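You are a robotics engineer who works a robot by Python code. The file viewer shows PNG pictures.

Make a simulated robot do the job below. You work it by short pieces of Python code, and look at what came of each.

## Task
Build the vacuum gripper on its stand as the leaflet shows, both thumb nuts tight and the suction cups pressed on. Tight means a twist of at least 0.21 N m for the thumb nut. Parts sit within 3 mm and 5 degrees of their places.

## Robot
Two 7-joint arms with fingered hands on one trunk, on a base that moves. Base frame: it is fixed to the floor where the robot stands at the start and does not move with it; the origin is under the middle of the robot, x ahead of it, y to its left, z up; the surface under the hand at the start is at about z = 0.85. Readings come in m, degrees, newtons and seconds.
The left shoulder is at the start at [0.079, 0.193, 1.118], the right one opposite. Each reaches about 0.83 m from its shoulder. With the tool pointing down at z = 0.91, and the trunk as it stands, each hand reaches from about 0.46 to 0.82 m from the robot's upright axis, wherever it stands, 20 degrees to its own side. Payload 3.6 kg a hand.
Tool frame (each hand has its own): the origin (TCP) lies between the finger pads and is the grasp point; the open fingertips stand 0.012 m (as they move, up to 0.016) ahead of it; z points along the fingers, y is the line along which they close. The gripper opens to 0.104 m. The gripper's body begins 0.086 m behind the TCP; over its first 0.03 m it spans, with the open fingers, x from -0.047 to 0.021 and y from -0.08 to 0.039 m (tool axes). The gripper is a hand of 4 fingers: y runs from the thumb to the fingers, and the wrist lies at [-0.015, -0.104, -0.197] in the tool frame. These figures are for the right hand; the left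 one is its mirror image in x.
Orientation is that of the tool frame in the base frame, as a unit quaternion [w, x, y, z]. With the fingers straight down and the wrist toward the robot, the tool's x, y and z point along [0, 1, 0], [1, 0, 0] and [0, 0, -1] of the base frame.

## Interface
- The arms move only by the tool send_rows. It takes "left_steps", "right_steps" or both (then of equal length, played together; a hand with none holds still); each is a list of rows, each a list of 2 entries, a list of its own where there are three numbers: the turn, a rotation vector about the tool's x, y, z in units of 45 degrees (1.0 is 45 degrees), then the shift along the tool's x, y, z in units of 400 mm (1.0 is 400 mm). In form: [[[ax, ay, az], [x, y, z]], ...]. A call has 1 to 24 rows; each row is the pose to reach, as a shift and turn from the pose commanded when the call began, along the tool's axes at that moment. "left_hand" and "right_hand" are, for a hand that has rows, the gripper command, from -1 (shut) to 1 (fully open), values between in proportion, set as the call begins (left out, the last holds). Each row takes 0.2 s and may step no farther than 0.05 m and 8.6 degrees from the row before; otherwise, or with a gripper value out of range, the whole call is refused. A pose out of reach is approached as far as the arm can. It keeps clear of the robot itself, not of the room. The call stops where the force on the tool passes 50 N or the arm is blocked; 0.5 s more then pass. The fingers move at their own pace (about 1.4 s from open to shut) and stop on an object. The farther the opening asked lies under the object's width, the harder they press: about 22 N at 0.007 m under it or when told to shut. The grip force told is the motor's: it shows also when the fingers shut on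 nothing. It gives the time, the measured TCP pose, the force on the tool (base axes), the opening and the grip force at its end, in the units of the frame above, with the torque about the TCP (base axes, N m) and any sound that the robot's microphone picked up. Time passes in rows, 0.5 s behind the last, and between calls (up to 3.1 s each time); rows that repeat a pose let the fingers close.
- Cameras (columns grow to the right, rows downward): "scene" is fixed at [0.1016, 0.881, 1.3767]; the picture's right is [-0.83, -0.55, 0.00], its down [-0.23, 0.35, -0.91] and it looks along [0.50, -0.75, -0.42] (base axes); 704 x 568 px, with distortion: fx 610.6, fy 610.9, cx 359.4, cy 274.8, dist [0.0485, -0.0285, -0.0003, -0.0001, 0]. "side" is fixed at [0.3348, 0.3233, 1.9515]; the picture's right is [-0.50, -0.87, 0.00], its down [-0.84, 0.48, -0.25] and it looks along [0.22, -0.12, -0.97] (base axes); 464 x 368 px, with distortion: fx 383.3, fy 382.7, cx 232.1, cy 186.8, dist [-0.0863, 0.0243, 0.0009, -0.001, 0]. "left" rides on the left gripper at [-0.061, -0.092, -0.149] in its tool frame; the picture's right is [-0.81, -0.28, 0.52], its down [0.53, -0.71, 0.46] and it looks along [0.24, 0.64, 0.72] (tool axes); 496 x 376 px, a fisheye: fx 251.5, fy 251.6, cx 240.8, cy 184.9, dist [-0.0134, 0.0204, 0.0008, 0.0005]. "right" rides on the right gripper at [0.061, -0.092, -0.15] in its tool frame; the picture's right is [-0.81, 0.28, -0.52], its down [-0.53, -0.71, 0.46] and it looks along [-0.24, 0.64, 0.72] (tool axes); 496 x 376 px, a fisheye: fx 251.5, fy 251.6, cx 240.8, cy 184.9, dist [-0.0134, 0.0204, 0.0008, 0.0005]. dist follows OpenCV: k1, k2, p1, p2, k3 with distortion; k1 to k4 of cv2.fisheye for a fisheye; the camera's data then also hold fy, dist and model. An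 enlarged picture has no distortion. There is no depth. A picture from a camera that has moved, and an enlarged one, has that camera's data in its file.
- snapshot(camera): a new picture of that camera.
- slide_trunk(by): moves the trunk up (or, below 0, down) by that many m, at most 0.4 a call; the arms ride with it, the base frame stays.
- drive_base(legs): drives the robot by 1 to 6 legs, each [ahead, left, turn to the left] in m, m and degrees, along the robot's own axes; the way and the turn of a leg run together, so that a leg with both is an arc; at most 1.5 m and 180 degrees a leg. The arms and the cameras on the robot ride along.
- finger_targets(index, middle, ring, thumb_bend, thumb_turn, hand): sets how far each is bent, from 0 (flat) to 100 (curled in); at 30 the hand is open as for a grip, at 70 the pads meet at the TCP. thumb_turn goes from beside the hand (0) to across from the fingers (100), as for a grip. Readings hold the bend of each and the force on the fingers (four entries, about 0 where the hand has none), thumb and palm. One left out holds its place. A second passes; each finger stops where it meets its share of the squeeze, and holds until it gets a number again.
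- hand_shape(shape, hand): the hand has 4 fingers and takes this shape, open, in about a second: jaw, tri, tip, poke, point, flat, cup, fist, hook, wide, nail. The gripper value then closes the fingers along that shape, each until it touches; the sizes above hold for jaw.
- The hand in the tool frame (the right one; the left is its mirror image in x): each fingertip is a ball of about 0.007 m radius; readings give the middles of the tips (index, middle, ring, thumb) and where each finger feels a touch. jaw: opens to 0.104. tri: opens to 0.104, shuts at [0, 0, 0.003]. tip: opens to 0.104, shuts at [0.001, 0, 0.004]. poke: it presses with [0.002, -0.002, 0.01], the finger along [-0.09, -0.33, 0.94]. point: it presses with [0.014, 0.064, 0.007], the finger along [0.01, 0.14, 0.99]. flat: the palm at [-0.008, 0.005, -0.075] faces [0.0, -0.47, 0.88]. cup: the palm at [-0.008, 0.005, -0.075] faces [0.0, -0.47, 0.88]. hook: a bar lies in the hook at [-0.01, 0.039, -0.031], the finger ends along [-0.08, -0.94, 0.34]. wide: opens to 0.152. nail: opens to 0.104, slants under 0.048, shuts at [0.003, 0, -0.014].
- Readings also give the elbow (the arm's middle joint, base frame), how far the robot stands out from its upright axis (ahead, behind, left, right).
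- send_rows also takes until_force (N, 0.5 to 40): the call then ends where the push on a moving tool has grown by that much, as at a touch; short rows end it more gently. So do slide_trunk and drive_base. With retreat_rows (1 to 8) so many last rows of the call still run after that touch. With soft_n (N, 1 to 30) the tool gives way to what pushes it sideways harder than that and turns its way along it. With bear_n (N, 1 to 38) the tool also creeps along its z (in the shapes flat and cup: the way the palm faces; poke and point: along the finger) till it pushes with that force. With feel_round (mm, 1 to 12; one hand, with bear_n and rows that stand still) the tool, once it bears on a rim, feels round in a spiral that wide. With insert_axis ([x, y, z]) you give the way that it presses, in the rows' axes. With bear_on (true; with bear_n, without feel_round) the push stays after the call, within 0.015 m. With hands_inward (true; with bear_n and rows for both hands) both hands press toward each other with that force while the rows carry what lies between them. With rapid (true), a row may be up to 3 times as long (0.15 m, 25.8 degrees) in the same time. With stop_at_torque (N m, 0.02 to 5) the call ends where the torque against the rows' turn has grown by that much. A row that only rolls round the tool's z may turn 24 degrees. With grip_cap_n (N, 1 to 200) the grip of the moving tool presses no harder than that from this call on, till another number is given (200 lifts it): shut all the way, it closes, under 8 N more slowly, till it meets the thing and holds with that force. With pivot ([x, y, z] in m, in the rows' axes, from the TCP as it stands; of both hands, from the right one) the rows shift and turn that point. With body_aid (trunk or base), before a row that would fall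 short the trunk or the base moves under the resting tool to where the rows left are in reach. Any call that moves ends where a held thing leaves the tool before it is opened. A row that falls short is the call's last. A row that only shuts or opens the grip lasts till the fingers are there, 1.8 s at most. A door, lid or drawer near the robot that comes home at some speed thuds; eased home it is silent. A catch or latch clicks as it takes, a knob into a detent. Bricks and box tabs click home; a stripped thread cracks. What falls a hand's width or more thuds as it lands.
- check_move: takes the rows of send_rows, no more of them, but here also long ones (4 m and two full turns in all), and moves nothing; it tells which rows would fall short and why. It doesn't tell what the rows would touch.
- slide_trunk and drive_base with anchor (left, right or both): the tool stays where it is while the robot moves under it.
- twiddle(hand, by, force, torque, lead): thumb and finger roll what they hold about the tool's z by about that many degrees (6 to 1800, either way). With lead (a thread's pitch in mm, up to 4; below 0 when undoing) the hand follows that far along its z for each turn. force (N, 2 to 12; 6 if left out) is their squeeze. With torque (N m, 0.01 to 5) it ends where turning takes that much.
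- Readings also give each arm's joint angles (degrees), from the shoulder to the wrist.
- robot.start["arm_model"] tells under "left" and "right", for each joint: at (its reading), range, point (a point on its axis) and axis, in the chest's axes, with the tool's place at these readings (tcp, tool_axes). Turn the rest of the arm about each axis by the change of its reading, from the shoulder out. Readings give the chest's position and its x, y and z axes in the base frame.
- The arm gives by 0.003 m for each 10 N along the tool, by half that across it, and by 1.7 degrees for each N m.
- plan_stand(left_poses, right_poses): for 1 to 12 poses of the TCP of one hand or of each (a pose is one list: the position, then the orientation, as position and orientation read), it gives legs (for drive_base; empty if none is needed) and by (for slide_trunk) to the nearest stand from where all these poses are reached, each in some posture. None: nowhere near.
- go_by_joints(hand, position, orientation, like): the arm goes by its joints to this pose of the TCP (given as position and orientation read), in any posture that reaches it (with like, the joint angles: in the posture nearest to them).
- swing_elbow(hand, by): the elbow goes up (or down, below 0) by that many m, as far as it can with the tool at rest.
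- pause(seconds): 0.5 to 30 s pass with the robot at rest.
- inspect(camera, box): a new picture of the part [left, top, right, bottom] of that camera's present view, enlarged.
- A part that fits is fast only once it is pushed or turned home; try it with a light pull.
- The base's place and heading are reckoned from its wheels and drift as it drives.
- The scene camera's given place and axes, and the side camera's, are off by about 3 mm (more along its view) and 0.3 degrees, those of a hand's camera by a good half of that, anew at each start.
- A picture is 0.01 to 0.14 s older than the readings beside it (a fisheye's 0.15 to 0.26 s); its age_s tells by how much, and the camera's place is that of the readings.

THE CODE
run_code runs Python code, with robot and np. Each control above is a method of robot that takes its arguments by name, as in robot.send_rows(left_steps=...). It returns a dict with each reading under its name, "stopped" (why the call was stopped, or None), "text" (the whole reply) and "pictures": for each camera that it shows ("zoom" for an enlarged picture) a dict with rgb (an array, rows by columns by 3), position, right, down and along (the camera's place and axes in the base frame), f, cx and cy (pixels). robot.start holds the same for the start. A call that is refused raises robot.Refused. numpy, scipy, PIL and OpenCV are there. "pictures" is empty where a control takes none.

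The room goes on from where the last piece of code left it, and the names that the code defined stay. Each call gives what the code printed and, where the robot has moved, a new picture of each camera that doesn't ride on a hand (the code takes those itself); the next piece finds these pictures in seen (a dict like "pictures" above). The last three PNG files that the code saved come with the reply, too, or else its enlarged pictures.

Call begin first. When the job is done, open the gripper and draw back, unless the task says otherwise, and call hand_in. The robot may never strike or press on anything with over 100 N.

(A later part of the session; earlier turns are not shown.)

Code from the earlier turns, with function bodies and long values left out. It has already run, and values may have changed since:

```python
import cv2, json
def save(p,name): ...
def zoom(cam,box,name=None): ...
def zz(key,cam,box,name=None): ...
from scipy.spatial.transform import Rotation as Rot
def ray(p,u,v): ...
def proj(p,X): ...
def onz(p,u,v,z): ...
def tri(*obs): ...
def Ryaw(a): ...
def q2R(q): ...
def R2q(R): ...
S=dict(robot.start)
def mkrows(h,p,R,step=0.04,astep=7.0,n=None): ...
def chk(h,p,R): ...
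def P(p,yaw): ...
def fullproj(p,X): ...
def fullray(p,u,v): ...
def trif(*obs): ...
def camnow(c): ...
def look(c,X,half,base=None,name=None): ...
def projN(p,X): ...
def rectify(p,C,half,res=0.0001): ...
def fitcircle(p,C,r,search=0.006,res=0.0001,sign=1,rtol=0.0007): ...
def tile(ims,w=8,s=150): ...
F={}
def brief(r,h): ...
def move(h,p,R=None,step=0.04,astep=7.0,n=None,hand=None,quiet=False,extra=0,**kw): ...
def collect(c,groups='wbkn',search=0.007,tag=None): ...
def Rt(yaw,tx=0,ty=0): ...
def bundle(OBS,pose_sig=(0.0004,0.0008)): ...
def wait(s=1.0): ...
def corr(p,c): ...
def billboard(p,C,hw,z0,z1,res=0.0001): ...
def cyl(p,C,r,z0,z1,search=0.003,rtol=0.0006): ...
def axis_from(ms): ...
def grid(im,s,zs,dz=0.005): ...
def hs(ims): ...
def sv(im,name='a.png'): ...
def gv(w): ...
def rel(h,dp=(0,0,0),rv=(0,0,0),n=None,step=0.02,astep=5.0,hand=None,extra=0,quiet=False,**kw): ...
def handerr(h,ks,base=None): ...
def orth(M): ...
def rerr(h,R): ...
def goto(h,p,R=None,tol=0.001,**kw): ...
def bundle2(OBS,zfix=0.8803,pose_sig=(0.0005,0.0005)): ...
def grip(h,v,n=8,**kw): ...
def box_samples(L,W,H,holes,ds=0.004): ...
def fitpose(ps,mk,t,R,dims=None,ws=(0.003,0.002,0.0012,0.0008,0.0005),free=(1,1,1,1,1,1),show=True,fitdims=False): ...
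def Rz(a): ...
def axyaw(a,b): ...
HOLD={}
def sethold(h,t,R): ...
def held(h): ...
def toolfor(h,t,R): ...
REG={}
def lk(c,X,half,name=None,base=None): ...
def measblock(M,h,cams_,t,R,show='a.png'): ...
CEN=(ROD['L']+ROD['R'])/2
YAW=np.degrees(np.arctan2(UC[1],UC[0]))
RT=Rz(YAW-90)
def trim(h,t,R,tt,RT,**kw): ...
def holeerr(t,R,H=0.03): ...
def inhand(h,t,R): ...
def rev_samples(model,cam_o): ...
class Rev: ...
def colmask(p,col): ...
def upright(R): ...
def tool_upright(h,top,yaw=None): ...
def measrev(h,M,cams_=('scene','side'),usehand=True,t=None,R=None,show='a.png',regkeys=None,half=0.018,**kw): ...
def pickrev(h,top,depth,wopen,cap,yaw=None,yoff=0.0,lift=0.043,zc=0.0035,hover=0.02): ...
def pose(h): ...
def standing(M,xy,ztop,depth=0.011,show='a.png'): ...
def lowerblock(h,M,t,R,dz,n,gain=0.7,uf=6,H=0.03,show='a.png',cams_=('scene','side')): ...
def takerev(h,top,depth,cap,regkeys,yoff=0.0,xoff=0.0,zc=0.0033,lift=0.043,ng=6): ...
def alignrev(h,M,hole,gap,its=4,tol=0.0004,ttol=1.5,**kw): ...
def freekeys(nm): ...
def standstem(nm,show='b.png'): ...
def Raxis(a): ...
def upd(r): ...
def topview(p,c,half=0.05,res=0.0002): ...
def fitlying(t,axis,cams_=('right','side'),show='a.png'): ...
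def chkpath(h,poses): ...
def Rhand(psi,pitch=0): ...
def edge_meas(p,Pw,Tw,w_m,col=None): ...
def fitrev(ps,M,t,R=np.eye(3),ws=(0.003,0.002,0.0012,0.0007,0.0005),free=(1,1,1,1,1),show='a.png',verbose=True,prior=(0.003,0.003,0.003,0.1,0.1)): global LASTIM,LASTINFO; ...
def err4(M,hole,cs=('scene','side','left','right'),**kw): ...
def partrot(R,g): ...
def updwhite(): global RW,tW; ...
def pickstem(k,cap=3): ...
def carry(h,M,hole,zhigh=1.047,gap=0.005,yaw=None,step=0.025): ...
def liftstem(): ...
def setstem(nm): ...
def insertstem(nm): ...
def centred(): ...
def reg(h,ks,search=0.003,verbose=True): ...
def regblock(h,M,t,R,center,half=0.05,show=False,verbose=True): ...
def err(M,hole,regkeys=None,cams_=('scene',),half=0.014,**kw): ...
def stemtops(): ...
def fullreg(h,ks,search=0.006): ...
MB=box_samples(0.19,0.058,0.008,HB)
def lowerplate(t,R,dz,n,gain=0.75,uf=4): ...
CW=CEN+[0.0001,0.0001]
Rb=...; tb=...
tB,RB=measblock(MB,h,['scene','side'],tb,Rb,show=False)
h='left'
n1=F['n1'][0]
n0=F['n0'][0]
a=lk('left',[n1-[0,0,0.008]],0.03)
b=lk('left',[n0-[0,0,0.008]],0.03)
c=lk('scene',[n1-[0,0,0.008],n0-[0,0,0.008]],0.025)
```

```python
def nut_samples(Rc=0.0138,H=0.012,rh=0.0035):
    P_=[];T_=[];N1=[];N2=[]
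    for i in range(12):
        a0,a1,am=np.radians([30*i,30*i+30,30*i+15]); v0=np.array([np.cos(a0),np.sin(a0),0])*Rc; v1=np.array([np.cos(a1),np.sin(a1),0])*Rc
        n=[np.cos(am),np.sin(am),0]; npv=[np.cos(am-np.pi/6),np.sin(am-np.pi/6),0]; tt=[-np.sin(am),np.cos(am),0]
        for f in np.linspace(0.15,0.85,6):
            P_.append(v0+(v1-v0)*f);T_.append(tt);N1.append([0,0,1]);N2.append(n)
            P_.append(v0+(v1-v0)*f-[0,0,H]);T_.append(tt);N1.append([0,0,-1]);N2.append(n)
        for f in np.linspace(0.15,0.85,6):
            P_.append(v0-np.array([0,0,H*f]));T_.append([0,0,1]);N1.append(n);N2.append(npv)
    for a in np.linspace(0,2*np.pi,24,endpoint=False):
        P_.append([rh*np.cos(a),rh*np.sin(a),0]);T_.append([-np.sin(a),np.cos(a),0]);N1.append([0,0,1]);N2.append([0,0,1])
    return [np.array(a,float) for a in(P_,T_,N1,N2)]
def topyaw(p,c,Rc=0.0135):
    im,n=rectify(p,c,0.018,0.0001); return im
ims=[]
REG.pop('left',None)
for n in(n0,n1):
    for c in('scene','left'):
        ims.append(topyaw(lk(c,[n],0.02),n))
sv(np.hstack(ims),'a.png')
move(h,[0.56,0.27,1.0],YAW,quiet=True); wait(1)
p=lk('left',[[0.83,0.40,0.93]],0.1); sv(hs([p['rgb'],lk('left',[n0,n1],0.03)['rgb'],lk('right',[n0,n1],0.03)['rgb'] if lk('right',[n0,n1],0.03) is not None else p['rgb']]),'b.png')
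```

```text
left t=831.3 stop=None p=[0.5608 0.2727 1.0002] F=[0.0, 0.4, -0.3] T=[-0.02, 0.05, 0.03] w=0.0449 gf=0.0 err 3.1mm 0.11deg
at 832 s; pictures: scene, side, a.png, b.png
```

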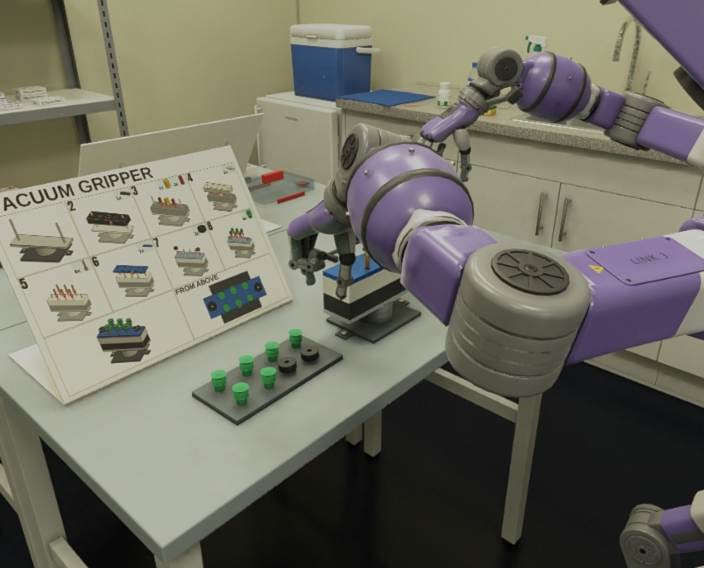

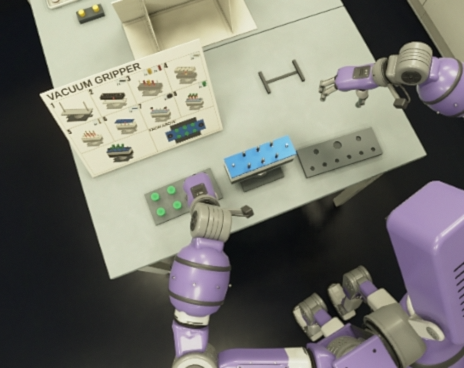

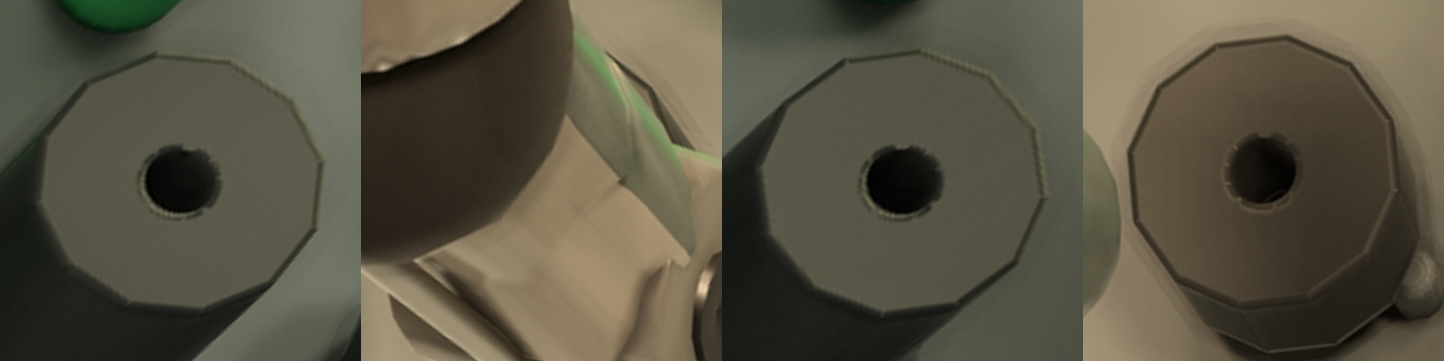

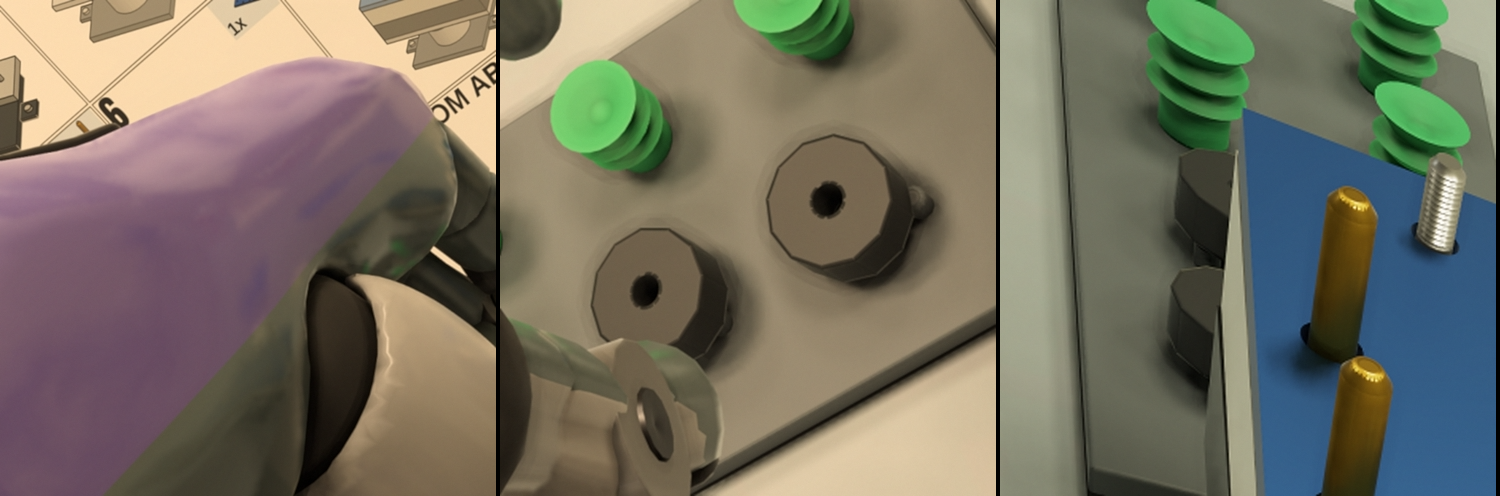

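```python
CUP0={'c0':[0.6584,0.3927],'c1':[0.6527,0.3436],'c2':[0.6467,0.2945],'c3':[0.6412,0.2448],'c4':[0.6113,0.3987],'c5':[0.6057,0.3491]}
move(h,[0.50,0.20,1.08],YAW,quiet=True); wait(1)
ims=[]
for k,c in CUP0.items():
    c=np.array([c[0]+0.0005,c[1]+0.001,0.8835]); a=lk('side',[c],0.02); b=lk('scene',[c],0.02)
    o=fitcircle(a,c,0.0115,search=0.003,sign=0,rtol=0.001); o2=fitcircle(b,c,0.0115,search=0.003,sign=0,rtol=0.001)
    X=tri((a,*proj(a,o['X'])),(b,*proj(b,o2['X']))); print(k,X,o['r'],o['q'],o2['r'],o2['q']); ims+=[o['vis'],o2['vis']]
    CUP0[k]=X[0]
p=lk('scene',[CUP0['c4'],CUP0['c4']-[0,0,0.025]],0.015)
sv(hs([tile(ims,6,140),grid(*billboard(p,CUP0['c4'],0.015,0.85,0.895,0.00007)[:3],0.002)]),'b.png')
MN=nut_samples()
NUT={}
for k,yw in(('n0',12),('n1',-10)):
    ps=[lk(c,[F[k][0],F[k][0]-[0,0,0.012]],0.022) for c in('scene','side')]
    t,R=fitpose(ps,nut_samples,F[k][0],Rz(yw),dims=(0.0138,0.012),fitdims=True,ws=(0.002,0.0012,0.0007,0.0004),show='a.png' if k=='n0' else 'c.png'); NUT[k]=(t,R); print(np.degrees(R[:2,2]))
```

```text
left t=833.5 stop=None p=[0.5008 0.1971 1.0803] F=[0.0, -0.3, -0.5] T=[0.0, 0.03, 0.01] w=0.0449 gf=0.1 err 3.3mm 0.10deg
c0 (array([0.6598, 0.394 , 0.8833]), [0.0, 0.0]) 0.010974524720737289 1.0 0.010944033082760856 0.9888888888888889
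c1 (array([0.6539, 0.3443, 0.8833]), [0.0, 0.0]) 0.010978044697574662 1.0 0.010942343884790585 1.0
c2 (array([0.6479, 0.2946, 0.8833]), [0.0, 0.0]) 0.010976152484254804 1.0 0.010945539976191195 0.9888888888888889
c3 (array([0.642 , 0.245 , 0.8833]), [0.1, 0.1]) 0.010972206342651183 1.0 0.010948849359417805 0.9777777777777777
c4 (array([0.6121, 0.3997, 0.8834]), [0.1, 0.1]) 0.01096986697579649 1.0 0.010958761879844313 1.0
c5 (array([0.6062, 0.35  , 0.8834]), [0.1, 0.1]) 0.010974635502056303 1.0 0.010957149069688562 1.0
fit [0.6087 0.3068 0.8747] eul zyx [ 6.14  4.36 -1.99] [('scene', 137, 0.077), ('side', 120, 0.087)] [0.0139 0.0113]
[4.1159 2.4398]
fit [0.6001 0.2638 0.8747] eul zyx [-9.16  2.58 -2.48] [('scene', 130, 0.051), ('side', 125, 0.116)] [0.0139 0.0114]
[2.9355 2.0425]
at 834 s; pictures: scene, side, b.png, a.png, c.png
```

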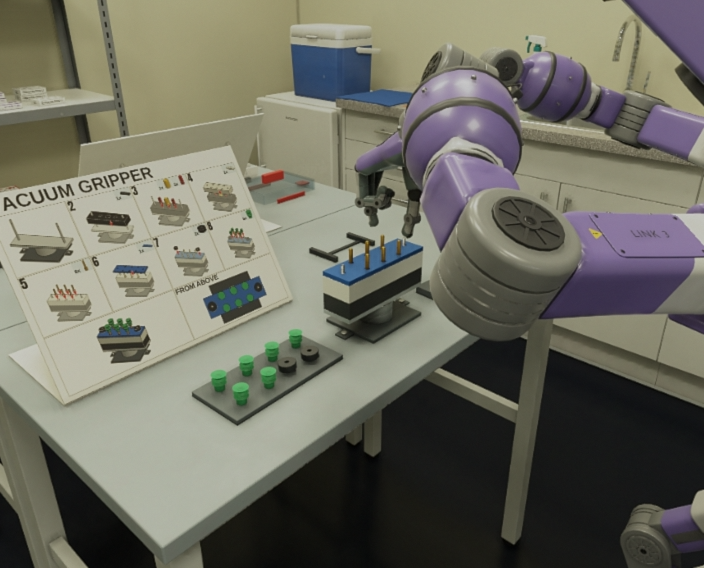

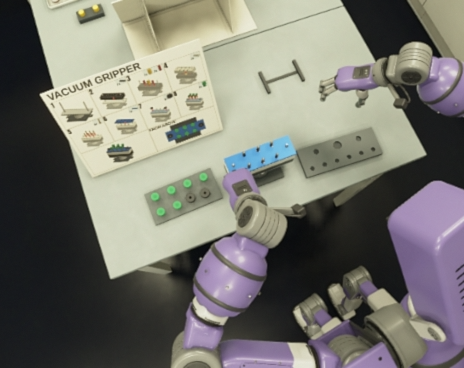

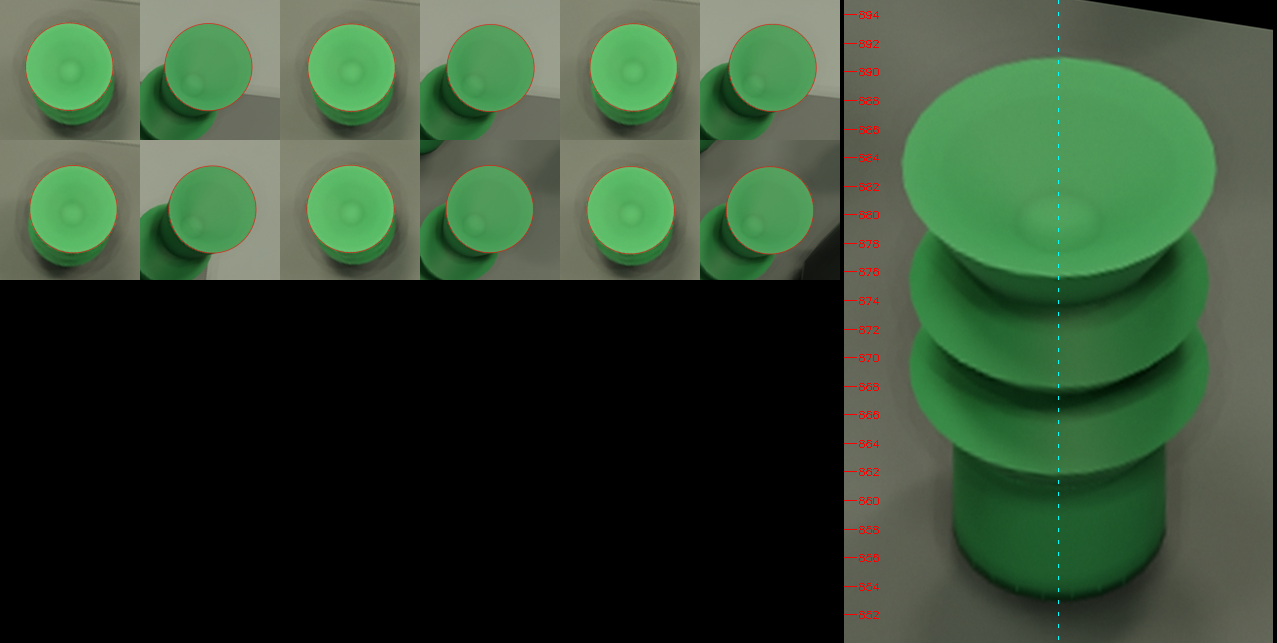

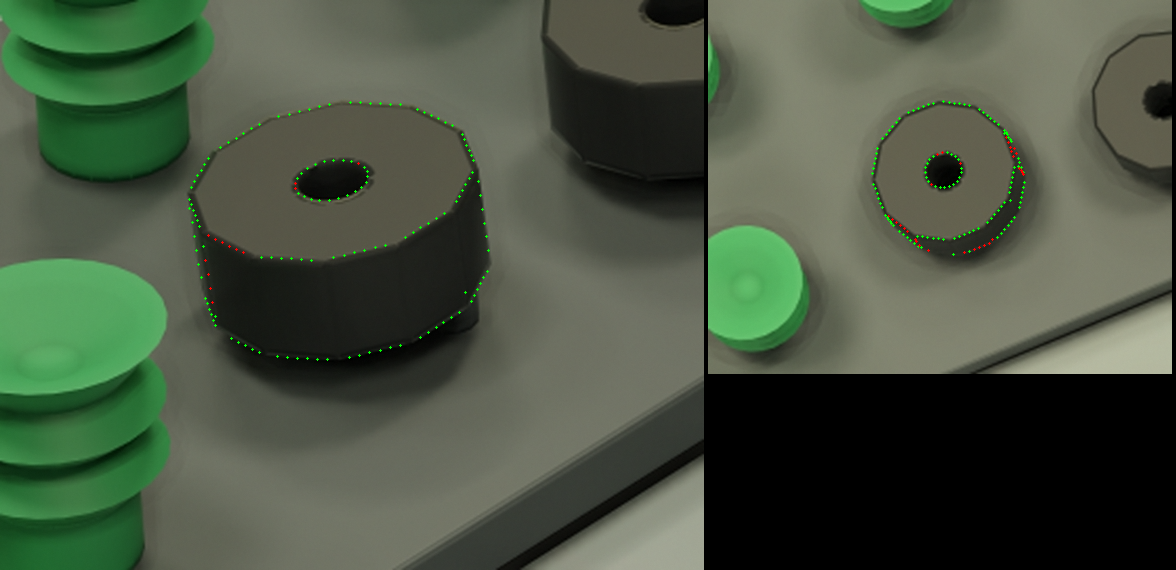

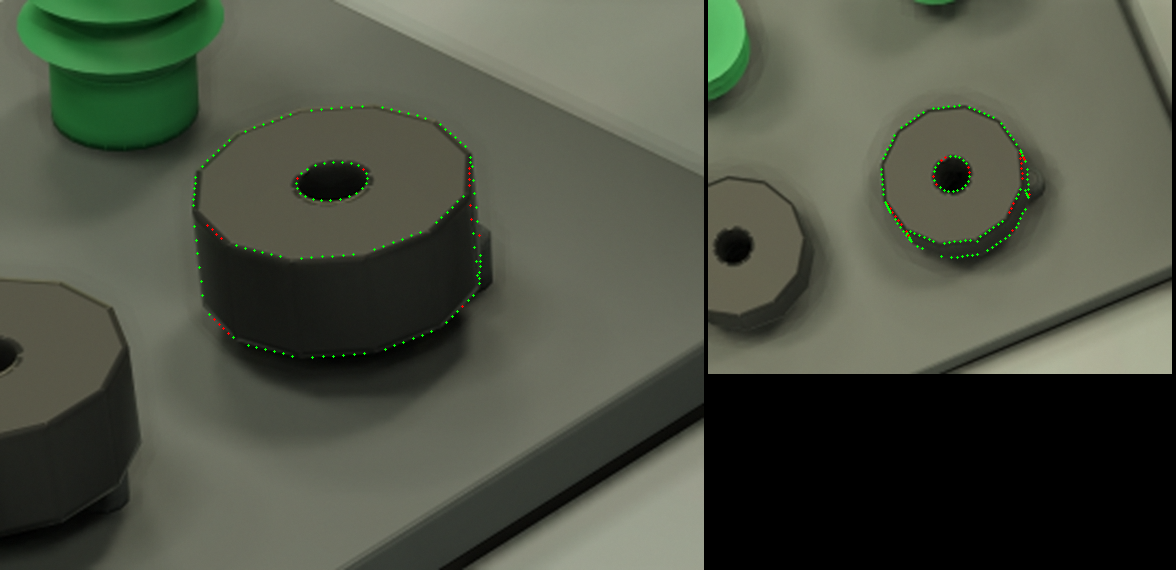

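```python
import inspect as _i
r=wait(0.5)
print(r['text'])
```

```text
t: 835.0
left_position: [0.501, 0.1973, 1.0802]
left_orientation: [0.0, 0.758, 0.653, 0.001]
left_contact_force: [-0.4, 0.1, 0.1]
left_mean force: [0.1, 0.09, -0.57]
left_torque: [0.02, 0.0, -0.02]
left_grip_width: 0.0449
left_gripper_force: 0.1
left_shape: tip
left_bend: [52.0, 93.0, 95.0, 53.0, 100.0]
left_finger forces: [0.0, 0.0, 0.0, 0.0, 0.0, 0.0]
left_fingertips: [[-0.0006, 0.0287, 0.0037], [0.0082, -0.0036, -0.0469], [0.0248, -0.0063, -0.0546], [-0.0002, -0.0302, 0.0027]]
left_joint angles: [132.8, 61.0, -75.8, 119.1, 79.0, -84.9, 49.8]
left_elbow: [0.2502, 0.4524, 1.175]
right_position: [0.6025, -0.1598, 1.0416]
right_orientation: [0.004, 0.382, 0.924, -0.001]
right_contact_force: [0.4, 0.6, 0.5]
right_mean force: [0.4, 0.1, 0.08]
right_torque: [0.01, -0.01, 0.02]
right_grip_width: 0.0792
right_gripper_force: 0.0
right_shape: tri
right_bend: [40.0, 40.0, 95.0, 40.0, 98.0]
right_finger forces: [0.1, 0.0, 0.0, 0.0, 0.0, 0.0]
right_fingertips: [[0.0095, 0.0456, 0.0044], [-0.0095, 0.0462, 0.0042], [-0.025, -0.0068, -0.0542], [0.0001, -0.0466, 0.0024]]
right_joint angles: [120.2, 46.1, -69.6, 87.4, 90.9, -73.1, -4.3]
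right_elbow: [0.3142, -0.3992, 1.1411]
trunk travel left (down, up): [-0.366, 0.17]
robot x, y, heading: [0.0003, 0.0028, -0.1]
stands out: [0.664, 0.269, 0.521, 0.473]
chest position: [0.0612, -0.0003, 1.1429]
chest axes: [[0.8604, -0.0007, -0.5097], [0.0008, 1.0, 0.0], [0.5097, -0.0004, 0.8604]]
at 835 s; pictures: scene, side
```

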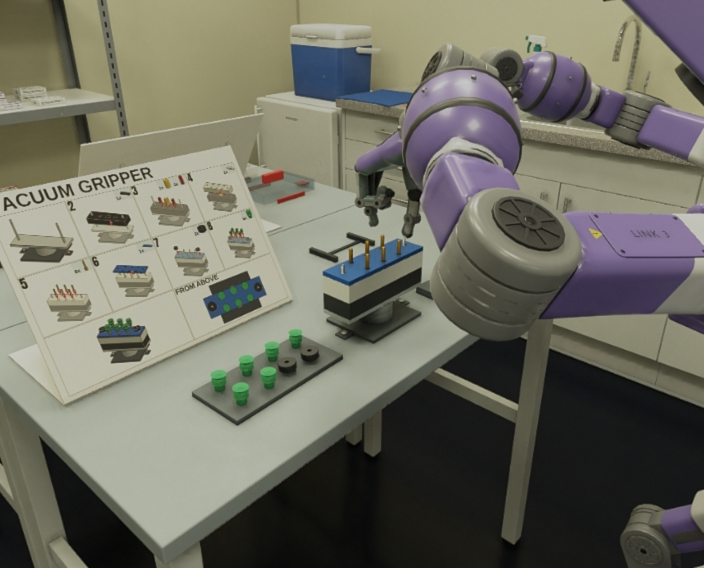

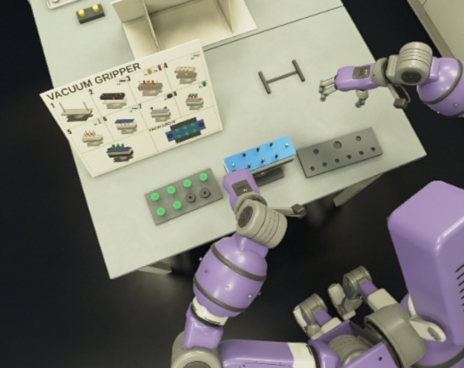

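```python
p1=zoom('scene',[160,232,222,284]); p2=zoom('scene',[85,305,165,370]); p3=zoom('scene',[265,335,330,385])
sv(hs([p1['rgb'],p2['rgb'],p3['rgb']]),'a.png')
```

```text
at 835 s; pictures: none, as the robot has not moved
```

View /tmp/a.png

```text
The path /tmp/a.png does not exist. Please provide a valid path.
```

View /workdir/runs/start0/a.png

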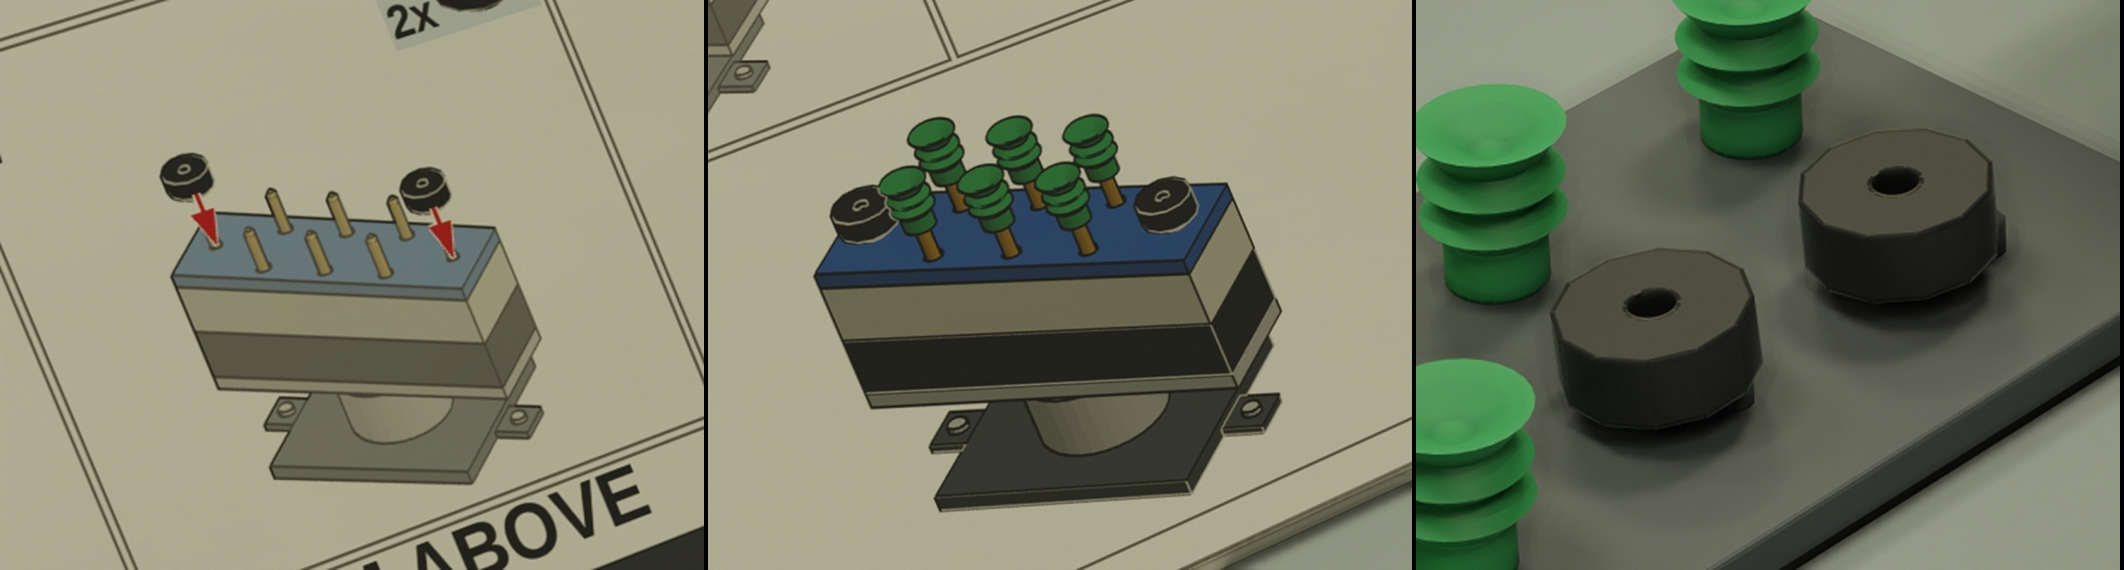

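```python
import os
h='left'
print(NUT); print(F.keys()); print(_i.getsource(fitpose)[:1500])
t1,R1=NUT['n1'] if isinstance(NUT['n1'],(tuple,list)) else (None,None)
print(chkpath(h,[(np.array([0.6,0.264,1.05]),Ryaw(5.8)),(np.array([0.6,0.264,0.92]),Ryaw(5.8)),(np.array([0.6,0.264,0.87]),Ryaw(5.8))]))
r=move(h,[0.6,0.264,1.05],5.8,hand=gv(0.040))
r=move(h,[0.6,0.264,0.915],5.8,step=0.025); wait(1.0)
print(S['left_joint angles'],S['left_fingertips'])
pl=lk('left',[[0.6,0.264,0.875]],0.05); ps=lk('scene',[[0.6,0.264,0.92]],0.08)
sv(hs([pl['rgb'],ps['rgb']]),'a.png')
```

```text
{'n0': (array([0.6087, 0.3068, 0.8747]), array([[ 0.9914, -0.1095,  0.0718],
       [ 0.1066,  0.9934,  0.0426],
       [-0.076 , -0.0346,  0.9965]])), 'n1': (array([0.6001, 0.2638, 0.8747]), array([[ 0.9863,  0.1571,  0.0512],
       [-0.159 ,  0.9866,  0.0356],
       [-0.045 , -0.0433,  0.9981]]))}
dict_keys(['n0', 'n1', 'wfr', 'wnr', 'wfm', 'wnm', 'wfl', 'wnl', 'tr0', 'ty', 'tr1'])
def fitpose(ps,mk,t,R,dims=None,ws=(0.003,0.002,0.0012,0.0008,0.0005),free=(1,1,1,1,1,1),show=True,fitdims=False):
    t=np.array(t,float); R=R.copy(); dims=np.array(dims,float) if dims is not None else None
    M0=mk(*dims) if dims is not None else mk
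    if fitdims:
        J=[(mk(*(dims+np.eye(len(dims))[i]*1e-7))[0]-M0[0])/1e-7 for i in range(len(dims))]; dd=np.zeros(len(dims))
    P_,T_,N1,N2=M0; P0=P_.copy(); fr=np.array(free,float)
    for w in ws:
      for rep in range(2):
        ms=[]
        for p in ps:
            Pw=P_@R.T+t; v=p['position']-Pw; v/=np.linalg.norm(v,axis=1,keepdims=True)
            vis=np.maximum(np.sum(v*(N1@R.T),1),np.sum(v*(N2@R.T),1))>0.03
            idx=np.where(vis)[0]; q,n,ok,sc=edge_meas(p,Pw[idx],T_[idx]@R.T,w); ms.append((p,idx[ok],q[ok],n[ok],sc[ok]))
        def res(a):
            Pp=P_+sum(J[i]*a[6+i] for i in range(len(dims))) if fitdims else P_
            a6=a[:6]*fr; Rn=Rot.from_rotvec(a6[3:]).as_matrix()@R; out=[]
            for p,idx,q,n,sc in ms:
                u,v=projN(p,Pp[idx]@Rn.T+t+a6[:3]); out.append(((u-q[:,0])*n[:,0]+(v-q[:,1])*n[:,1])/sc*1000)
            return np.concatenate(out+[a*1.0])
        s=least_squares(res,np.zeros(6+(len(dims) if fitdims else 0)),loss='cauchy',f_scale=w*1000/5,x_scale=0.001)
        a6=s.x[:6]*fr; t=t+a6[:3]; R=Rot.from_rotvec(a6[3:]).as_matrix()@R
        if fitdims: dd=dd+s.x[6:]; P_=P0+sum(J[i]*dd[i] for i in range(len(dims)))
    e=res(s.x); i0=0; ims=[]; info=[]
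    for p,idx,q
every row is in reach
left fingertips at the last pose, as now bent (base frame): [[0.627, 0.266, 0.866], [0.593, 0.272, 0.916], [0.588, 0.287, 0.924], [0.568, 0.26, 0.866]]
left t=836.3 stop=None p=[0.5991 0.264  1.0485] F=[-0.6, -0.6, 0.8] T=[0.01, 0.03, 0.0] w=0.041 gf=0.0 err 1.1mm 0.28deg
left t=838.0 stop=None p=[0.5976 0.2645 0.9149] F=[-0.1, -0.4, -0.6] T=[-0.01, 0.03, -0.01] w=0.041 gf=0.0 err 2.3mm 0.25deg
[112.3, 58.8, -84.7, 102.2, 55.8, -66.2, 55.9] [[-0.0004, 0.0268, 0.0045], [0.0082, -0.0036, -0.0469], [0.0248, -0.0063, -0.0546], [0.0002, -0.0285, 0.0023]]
at 839 s; pictures: scene, side, a.png
```

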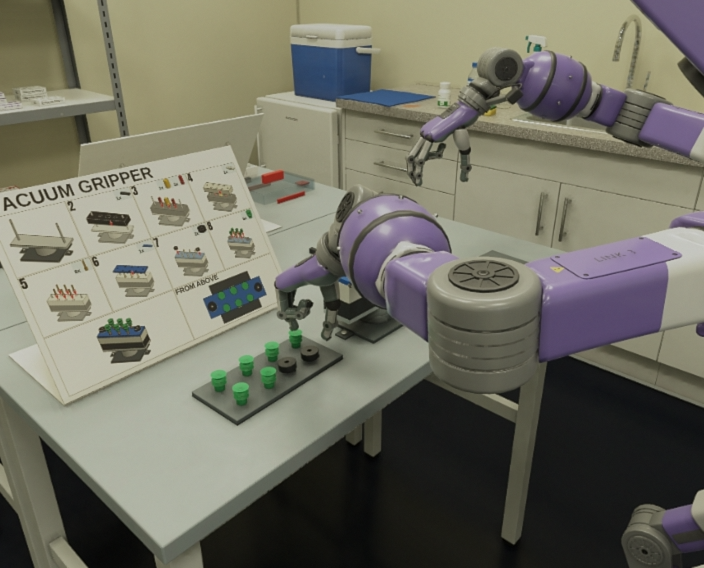

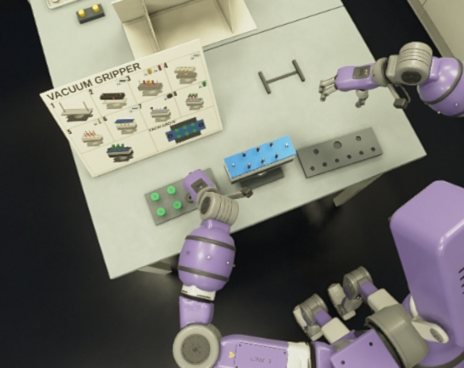

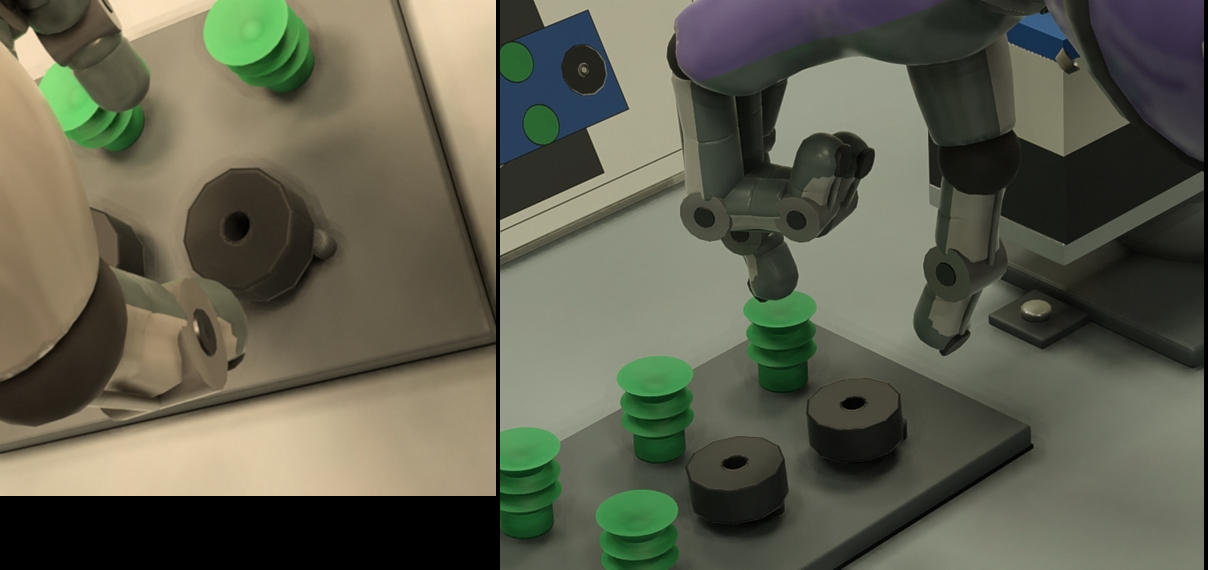

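```python
MN=nut_samples(0.0139,0.0114)
for k,v in CUP0.items(): F[k]=(np.array(v,float),0.011,0)
t1,R1=NUT['n1']
regblock('left',MN,t1,R1,t1,half=0.03,show='b.png')
pl=lk('left',[t1],0.025); ps=lk('scene',[t1],0.025)
t,R=fitpose([pl,ps],MN,t1,R1,ws=(0.001,0.0006,0.0004),show='a.png')
print(R[:,2],pose(h))
```

```text
regblock [-0.7   0.27 -0.68] [" [('left', 126, 0.061)", ' \n']
fit [0.6001 0.2638 0.8747] eul zyx [-9.36  2.47 -2.52] [('left', 131, 0.057), ('scene', 128, 0.057)] 
[0.0497 0.0364 0.9981] (array([0.5969, 0.2641, 0.9145]), array([[-0.103 ,  0.9947,  0.0037],
       [ 0.9947,  0.103 , -0.001 ],
       [-0.0014,  0.0035, -1.    ]]))
at 839 s; pictures: b.png, a.png
```

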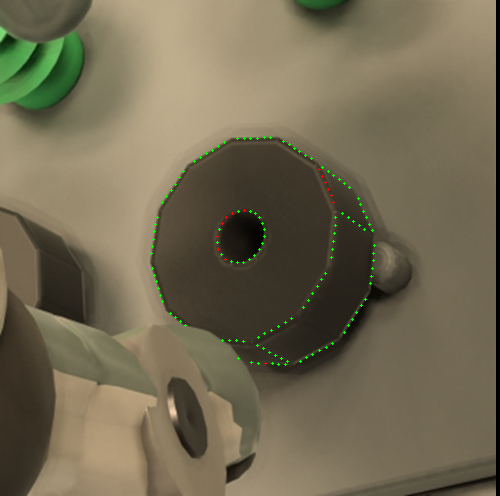

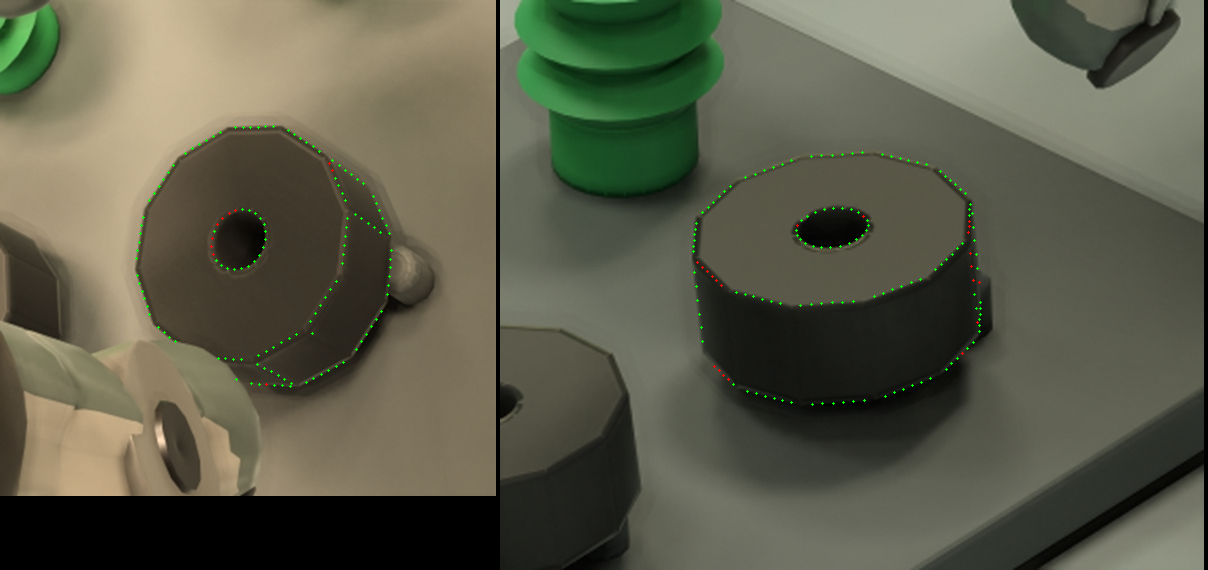

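```python
def takenut(h,t1,R1,yawrel,depth=0.005,cap=6):
    Rg=R1@Ryaw(yawrel); zc=0.0034
    g=t1+R1@[0,0,-depth+zc]+Rg@[0.0001,0.0008,0]
    move(h,g+R1[:,2]*0.02,Rg,step=0.015,quiet=True); wait(0.8)
    regblock(h,MN,t1,R1,t1,half=0.03); d=g-pose(h)[0]; print('pre',np.round(d*1000,2),rerr(h,Rg))
    rel(h,[d[0],d[1],d[2]*0.3],n=2,quiet=True); r=rel(h,[0,0,d[2]*0.7],n=5,until_force=4,quiet=True)
    if r['stopped']: return False
    for i in range(3):
        wait(0.8); regblock(h,MN,t1,R1,t1,half=0.03,show='b.png'); d=g-pose(h)[0]; print('  grasp err',np.round(-d*1000,2),rerr(h,Rg))
        if (np.hypot(*d[:2])<0.0006 and abs(d[2])<0.0008) or i==2: break
        rel(h,d*0.75,n=1,quiet=True)
    sethold(h,t1,R1); print(HOLD[h][0]); return True
print(takenut(h,t1,R1,15))
ps=lk('scene',[t1],0.045); sv(ps['rgb'],'a.png'); print(S['left_fingertips'],S['left_contact_force'])
```

```text
left t=839.7 stop=None p=[0.6049 0.2639 0.8936] F=[-0.3, 0.2, -0.4] T=[0.01, 0.03, 0.02] w=0.041 gf=0.1 err 3.1mm 0.13deg
regblock [-0.76 -0.55  1.37] [" [('left', 115, 0.079)", ' \n']
pre [ -1.98  -1.19 -21.15] [-0.06 -0.08  0.05]
regblock [ 0.17 -0.08  0.78] [" [('left', 120, 0.075)", ' \n']
  grasp err [ 0.23 -1.72  1.46] [-0.16 -0.09  0.05]
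regblock [0.11 0.29 0.26] [" [('left', 120, 0.091)", ' \n']
  grasp err [-0.46 -0.33 -0.98] [-0.21 -0.05 -0.06]
regblock [-0.95  0.84 -0.35] [" [('left', 119, 0.067)", ' \n']
  grasp err [0.29 0.07 0.18] [-0.04 -0.04  0.01]
[-0.0001 -0.0011 -0.0014]
True
[[-0.0004, 0.0268, 0.0045], [0.0082, -0.0036, -0.0469], [0.0248, -0.0063, -0.0546], [0.0002, -0.0285, 0.0023]] [0.5, 0.0, 0.2]
at 846 s; pictures: scene, side, b.png, a.png
```

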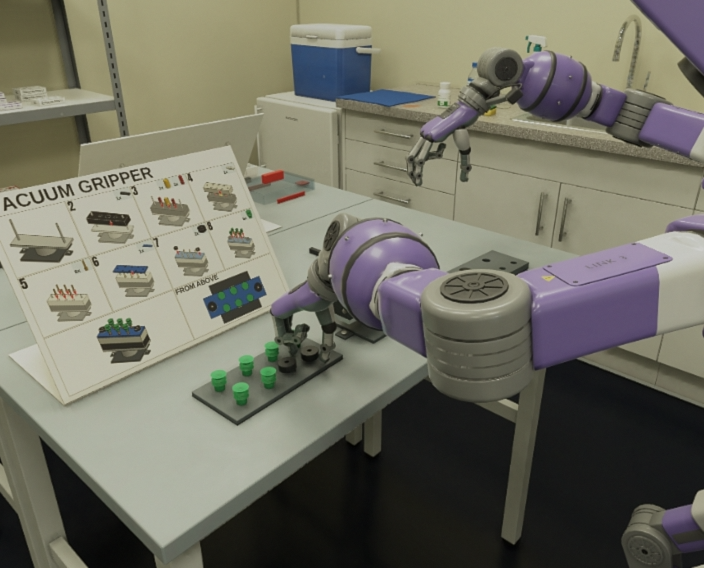

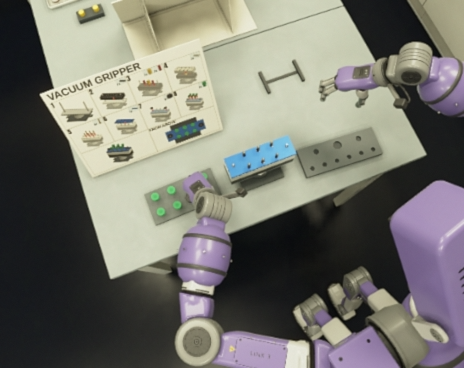

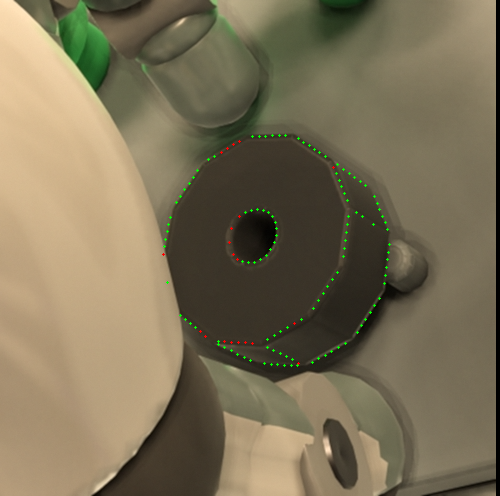

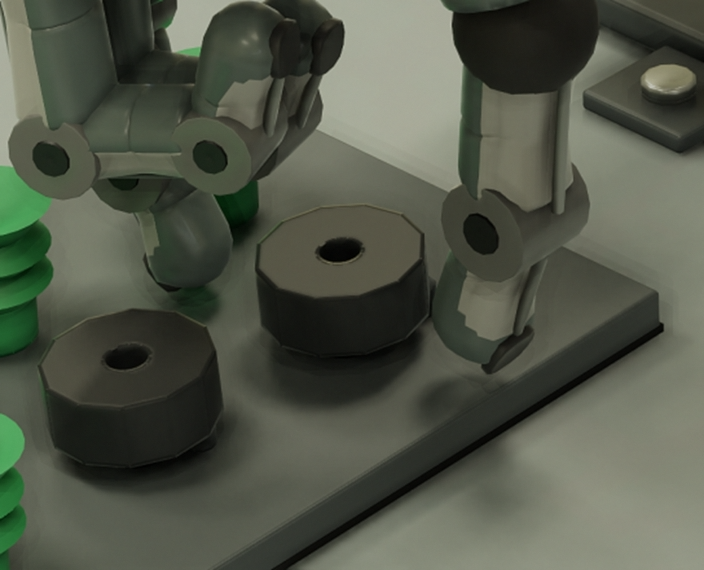

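```python
grip(h,-1,n=7,grip_cap_n=6); print(S['left_fingertips'],S.get('left_touch'))
r=rel(h,R1[:,2]*0.012,n=6,until_force=5)
if not r['stopped']:
    rel(h,[0,0,0.04],n=4); wait(1.0)
    t,R=held(h)
    pl=lk('left',[t],0.03); ps=lk('scene',[t],0.035); p2=lk('scene',[t1],0.03)
    print(S['left_fingertips'],S.get('left_touch'))
    sv(hs([pl['rgb'],ps['rgb'],p2['rgb']]),'a.png')
```

```text
left t=848.5 stop=None p=[0.6027 0.2629 0.8729] F=[0.9, -0.6, 0.2] T=[-0.01, -0.06, -0.01] w=0.0217 gf=5.7 ff [5.4, 0.0, 0.0, 0.0, 5.5, 0.0]
[[0.0001, 0.0179, 0.004], [0.0092, -0.003, -0.058], [0.0248, -0.0048, -0.0652], [-0.0003, -0.0183, 0.0021]] [[-0.0014, 0.0128, 0.0041], None, None, [-0.0001, -0.013, 0.0032]]
left t=850.1 stop=None p=[0.6018 0.2634 0.884 ] F=[-0.1, -0.4, 0.0] T=[0.0, 0.02, -0.02] w=0.0217 gf=6.3
left t=851.3 stop=None p=[0.6022 0.2654 0.9254] F=[0.3, 0.2, -0.7] T=[0.02, 0.01, -0.02] w=0.0217 gf=5.9
[[0.0001, 0.0179, 0.004], [0.0092, -0.003, -0.058], [0.0256, -0.0056, -0.0653], [-0.0003, -0.0183, 0.0021]] [[-0.0012, 0.0131, 0.0039], None, None, [0.0003, -0.0133, 0.0024]]
at 852 s; pictures: scene, side, a.png
```

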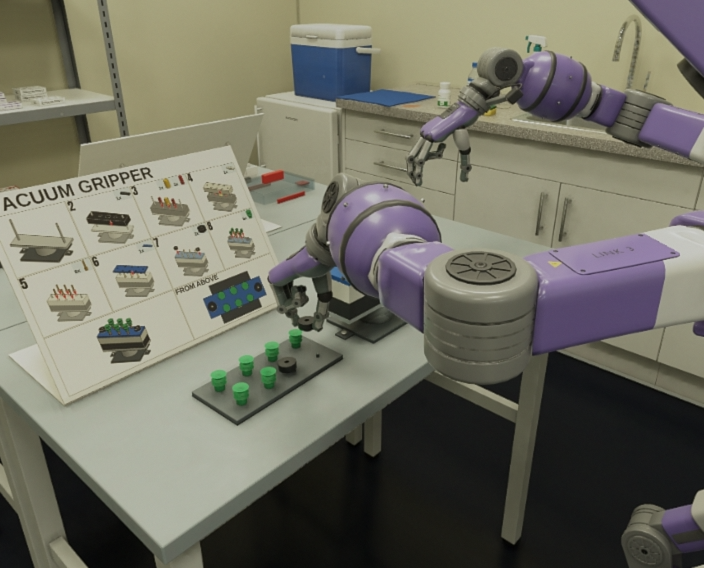

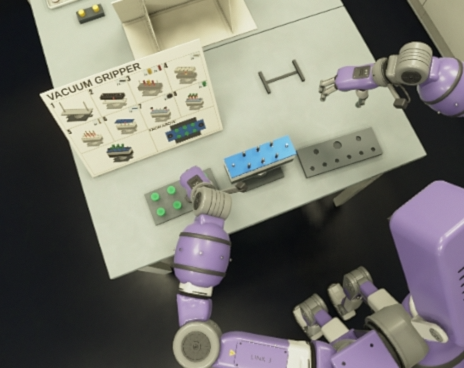

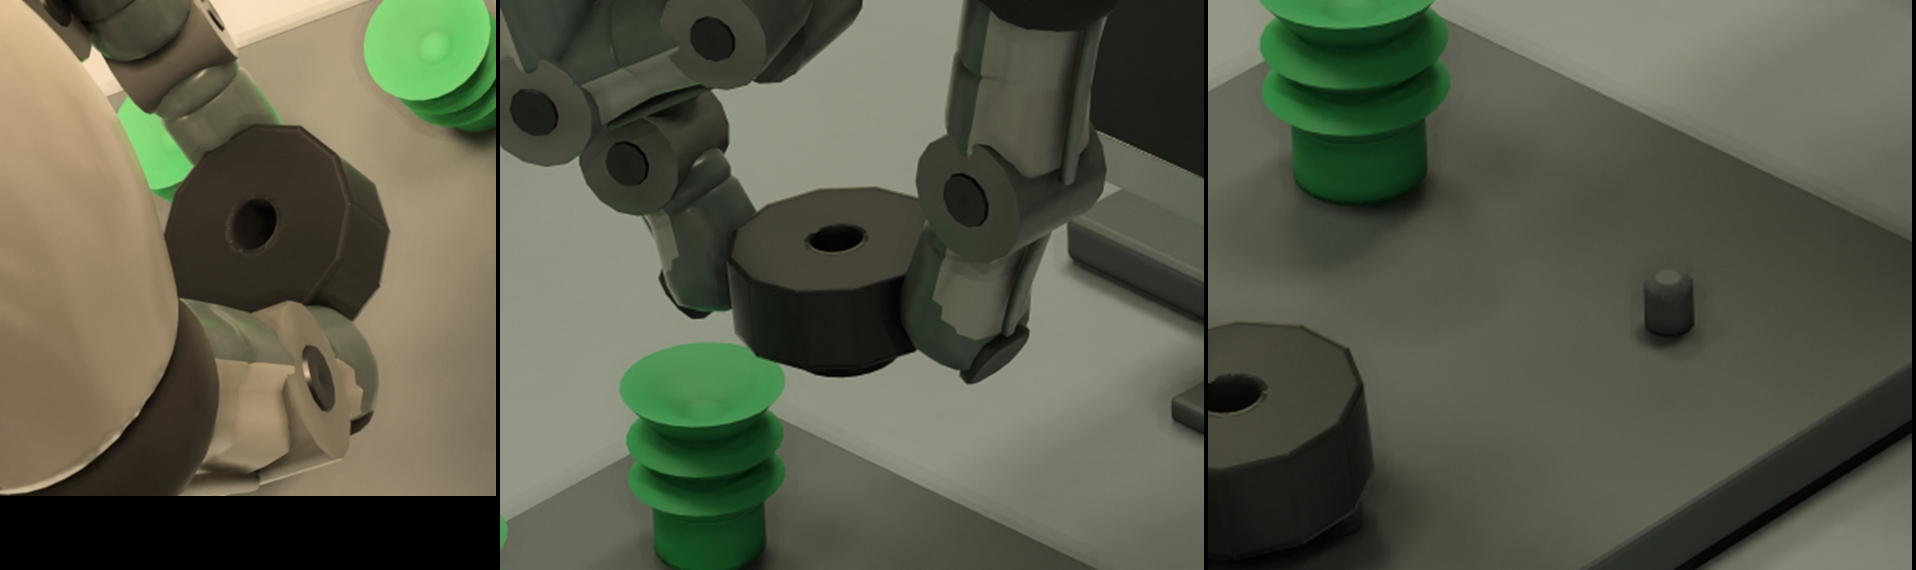

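```python
F.pop('n1',None); F.pop('n0',None)
reg('left',['c3','c2'])
t,R=held(h)
pl=lk('left',[t],0.025); ps=lk('scene',[t],0.025)
t,R=fitpose([pl,ps],MN,t,R,ws=(0.002,0.001,0.0006,0.0004),show='a.png')
sethold(h,t,R); print(HOLD[h][0],HOLD[h][1][:,2],R[:,2])
im=ps['rgb'].copy()
th=np.linspace(0,2*np.pi,60)
for rr,dz,col in[(0.008,0.016,(255,0,0)),(0.007,0.016,(255,255,0))]:
    X=t+np.stack([rr*np.cos(th),rr*np.sin(th),-dz+0*th],1)@R.T; u,v=projN(ps,X)
    for a,b in zip(u,v): cv2.circle(im,(int(a),int(b)),1,col,-1)
sv(im,'b.png')
```

```text
reg left [-1.3   1.07 -0.53] 1 res [0.06]
fit [0.6025 0.2643 0.9271] eul zyx [-13.4    3.34  -1.72] [('left', 105, 0.085), ('scene', 102, 0.062)] 
[-0.0013  0.001  -0.0019] [-0.0232  0.0114 -0.9997] [0.0637 0.0156 0.9978]
at 852 s; pictures: a.png, b.png
```

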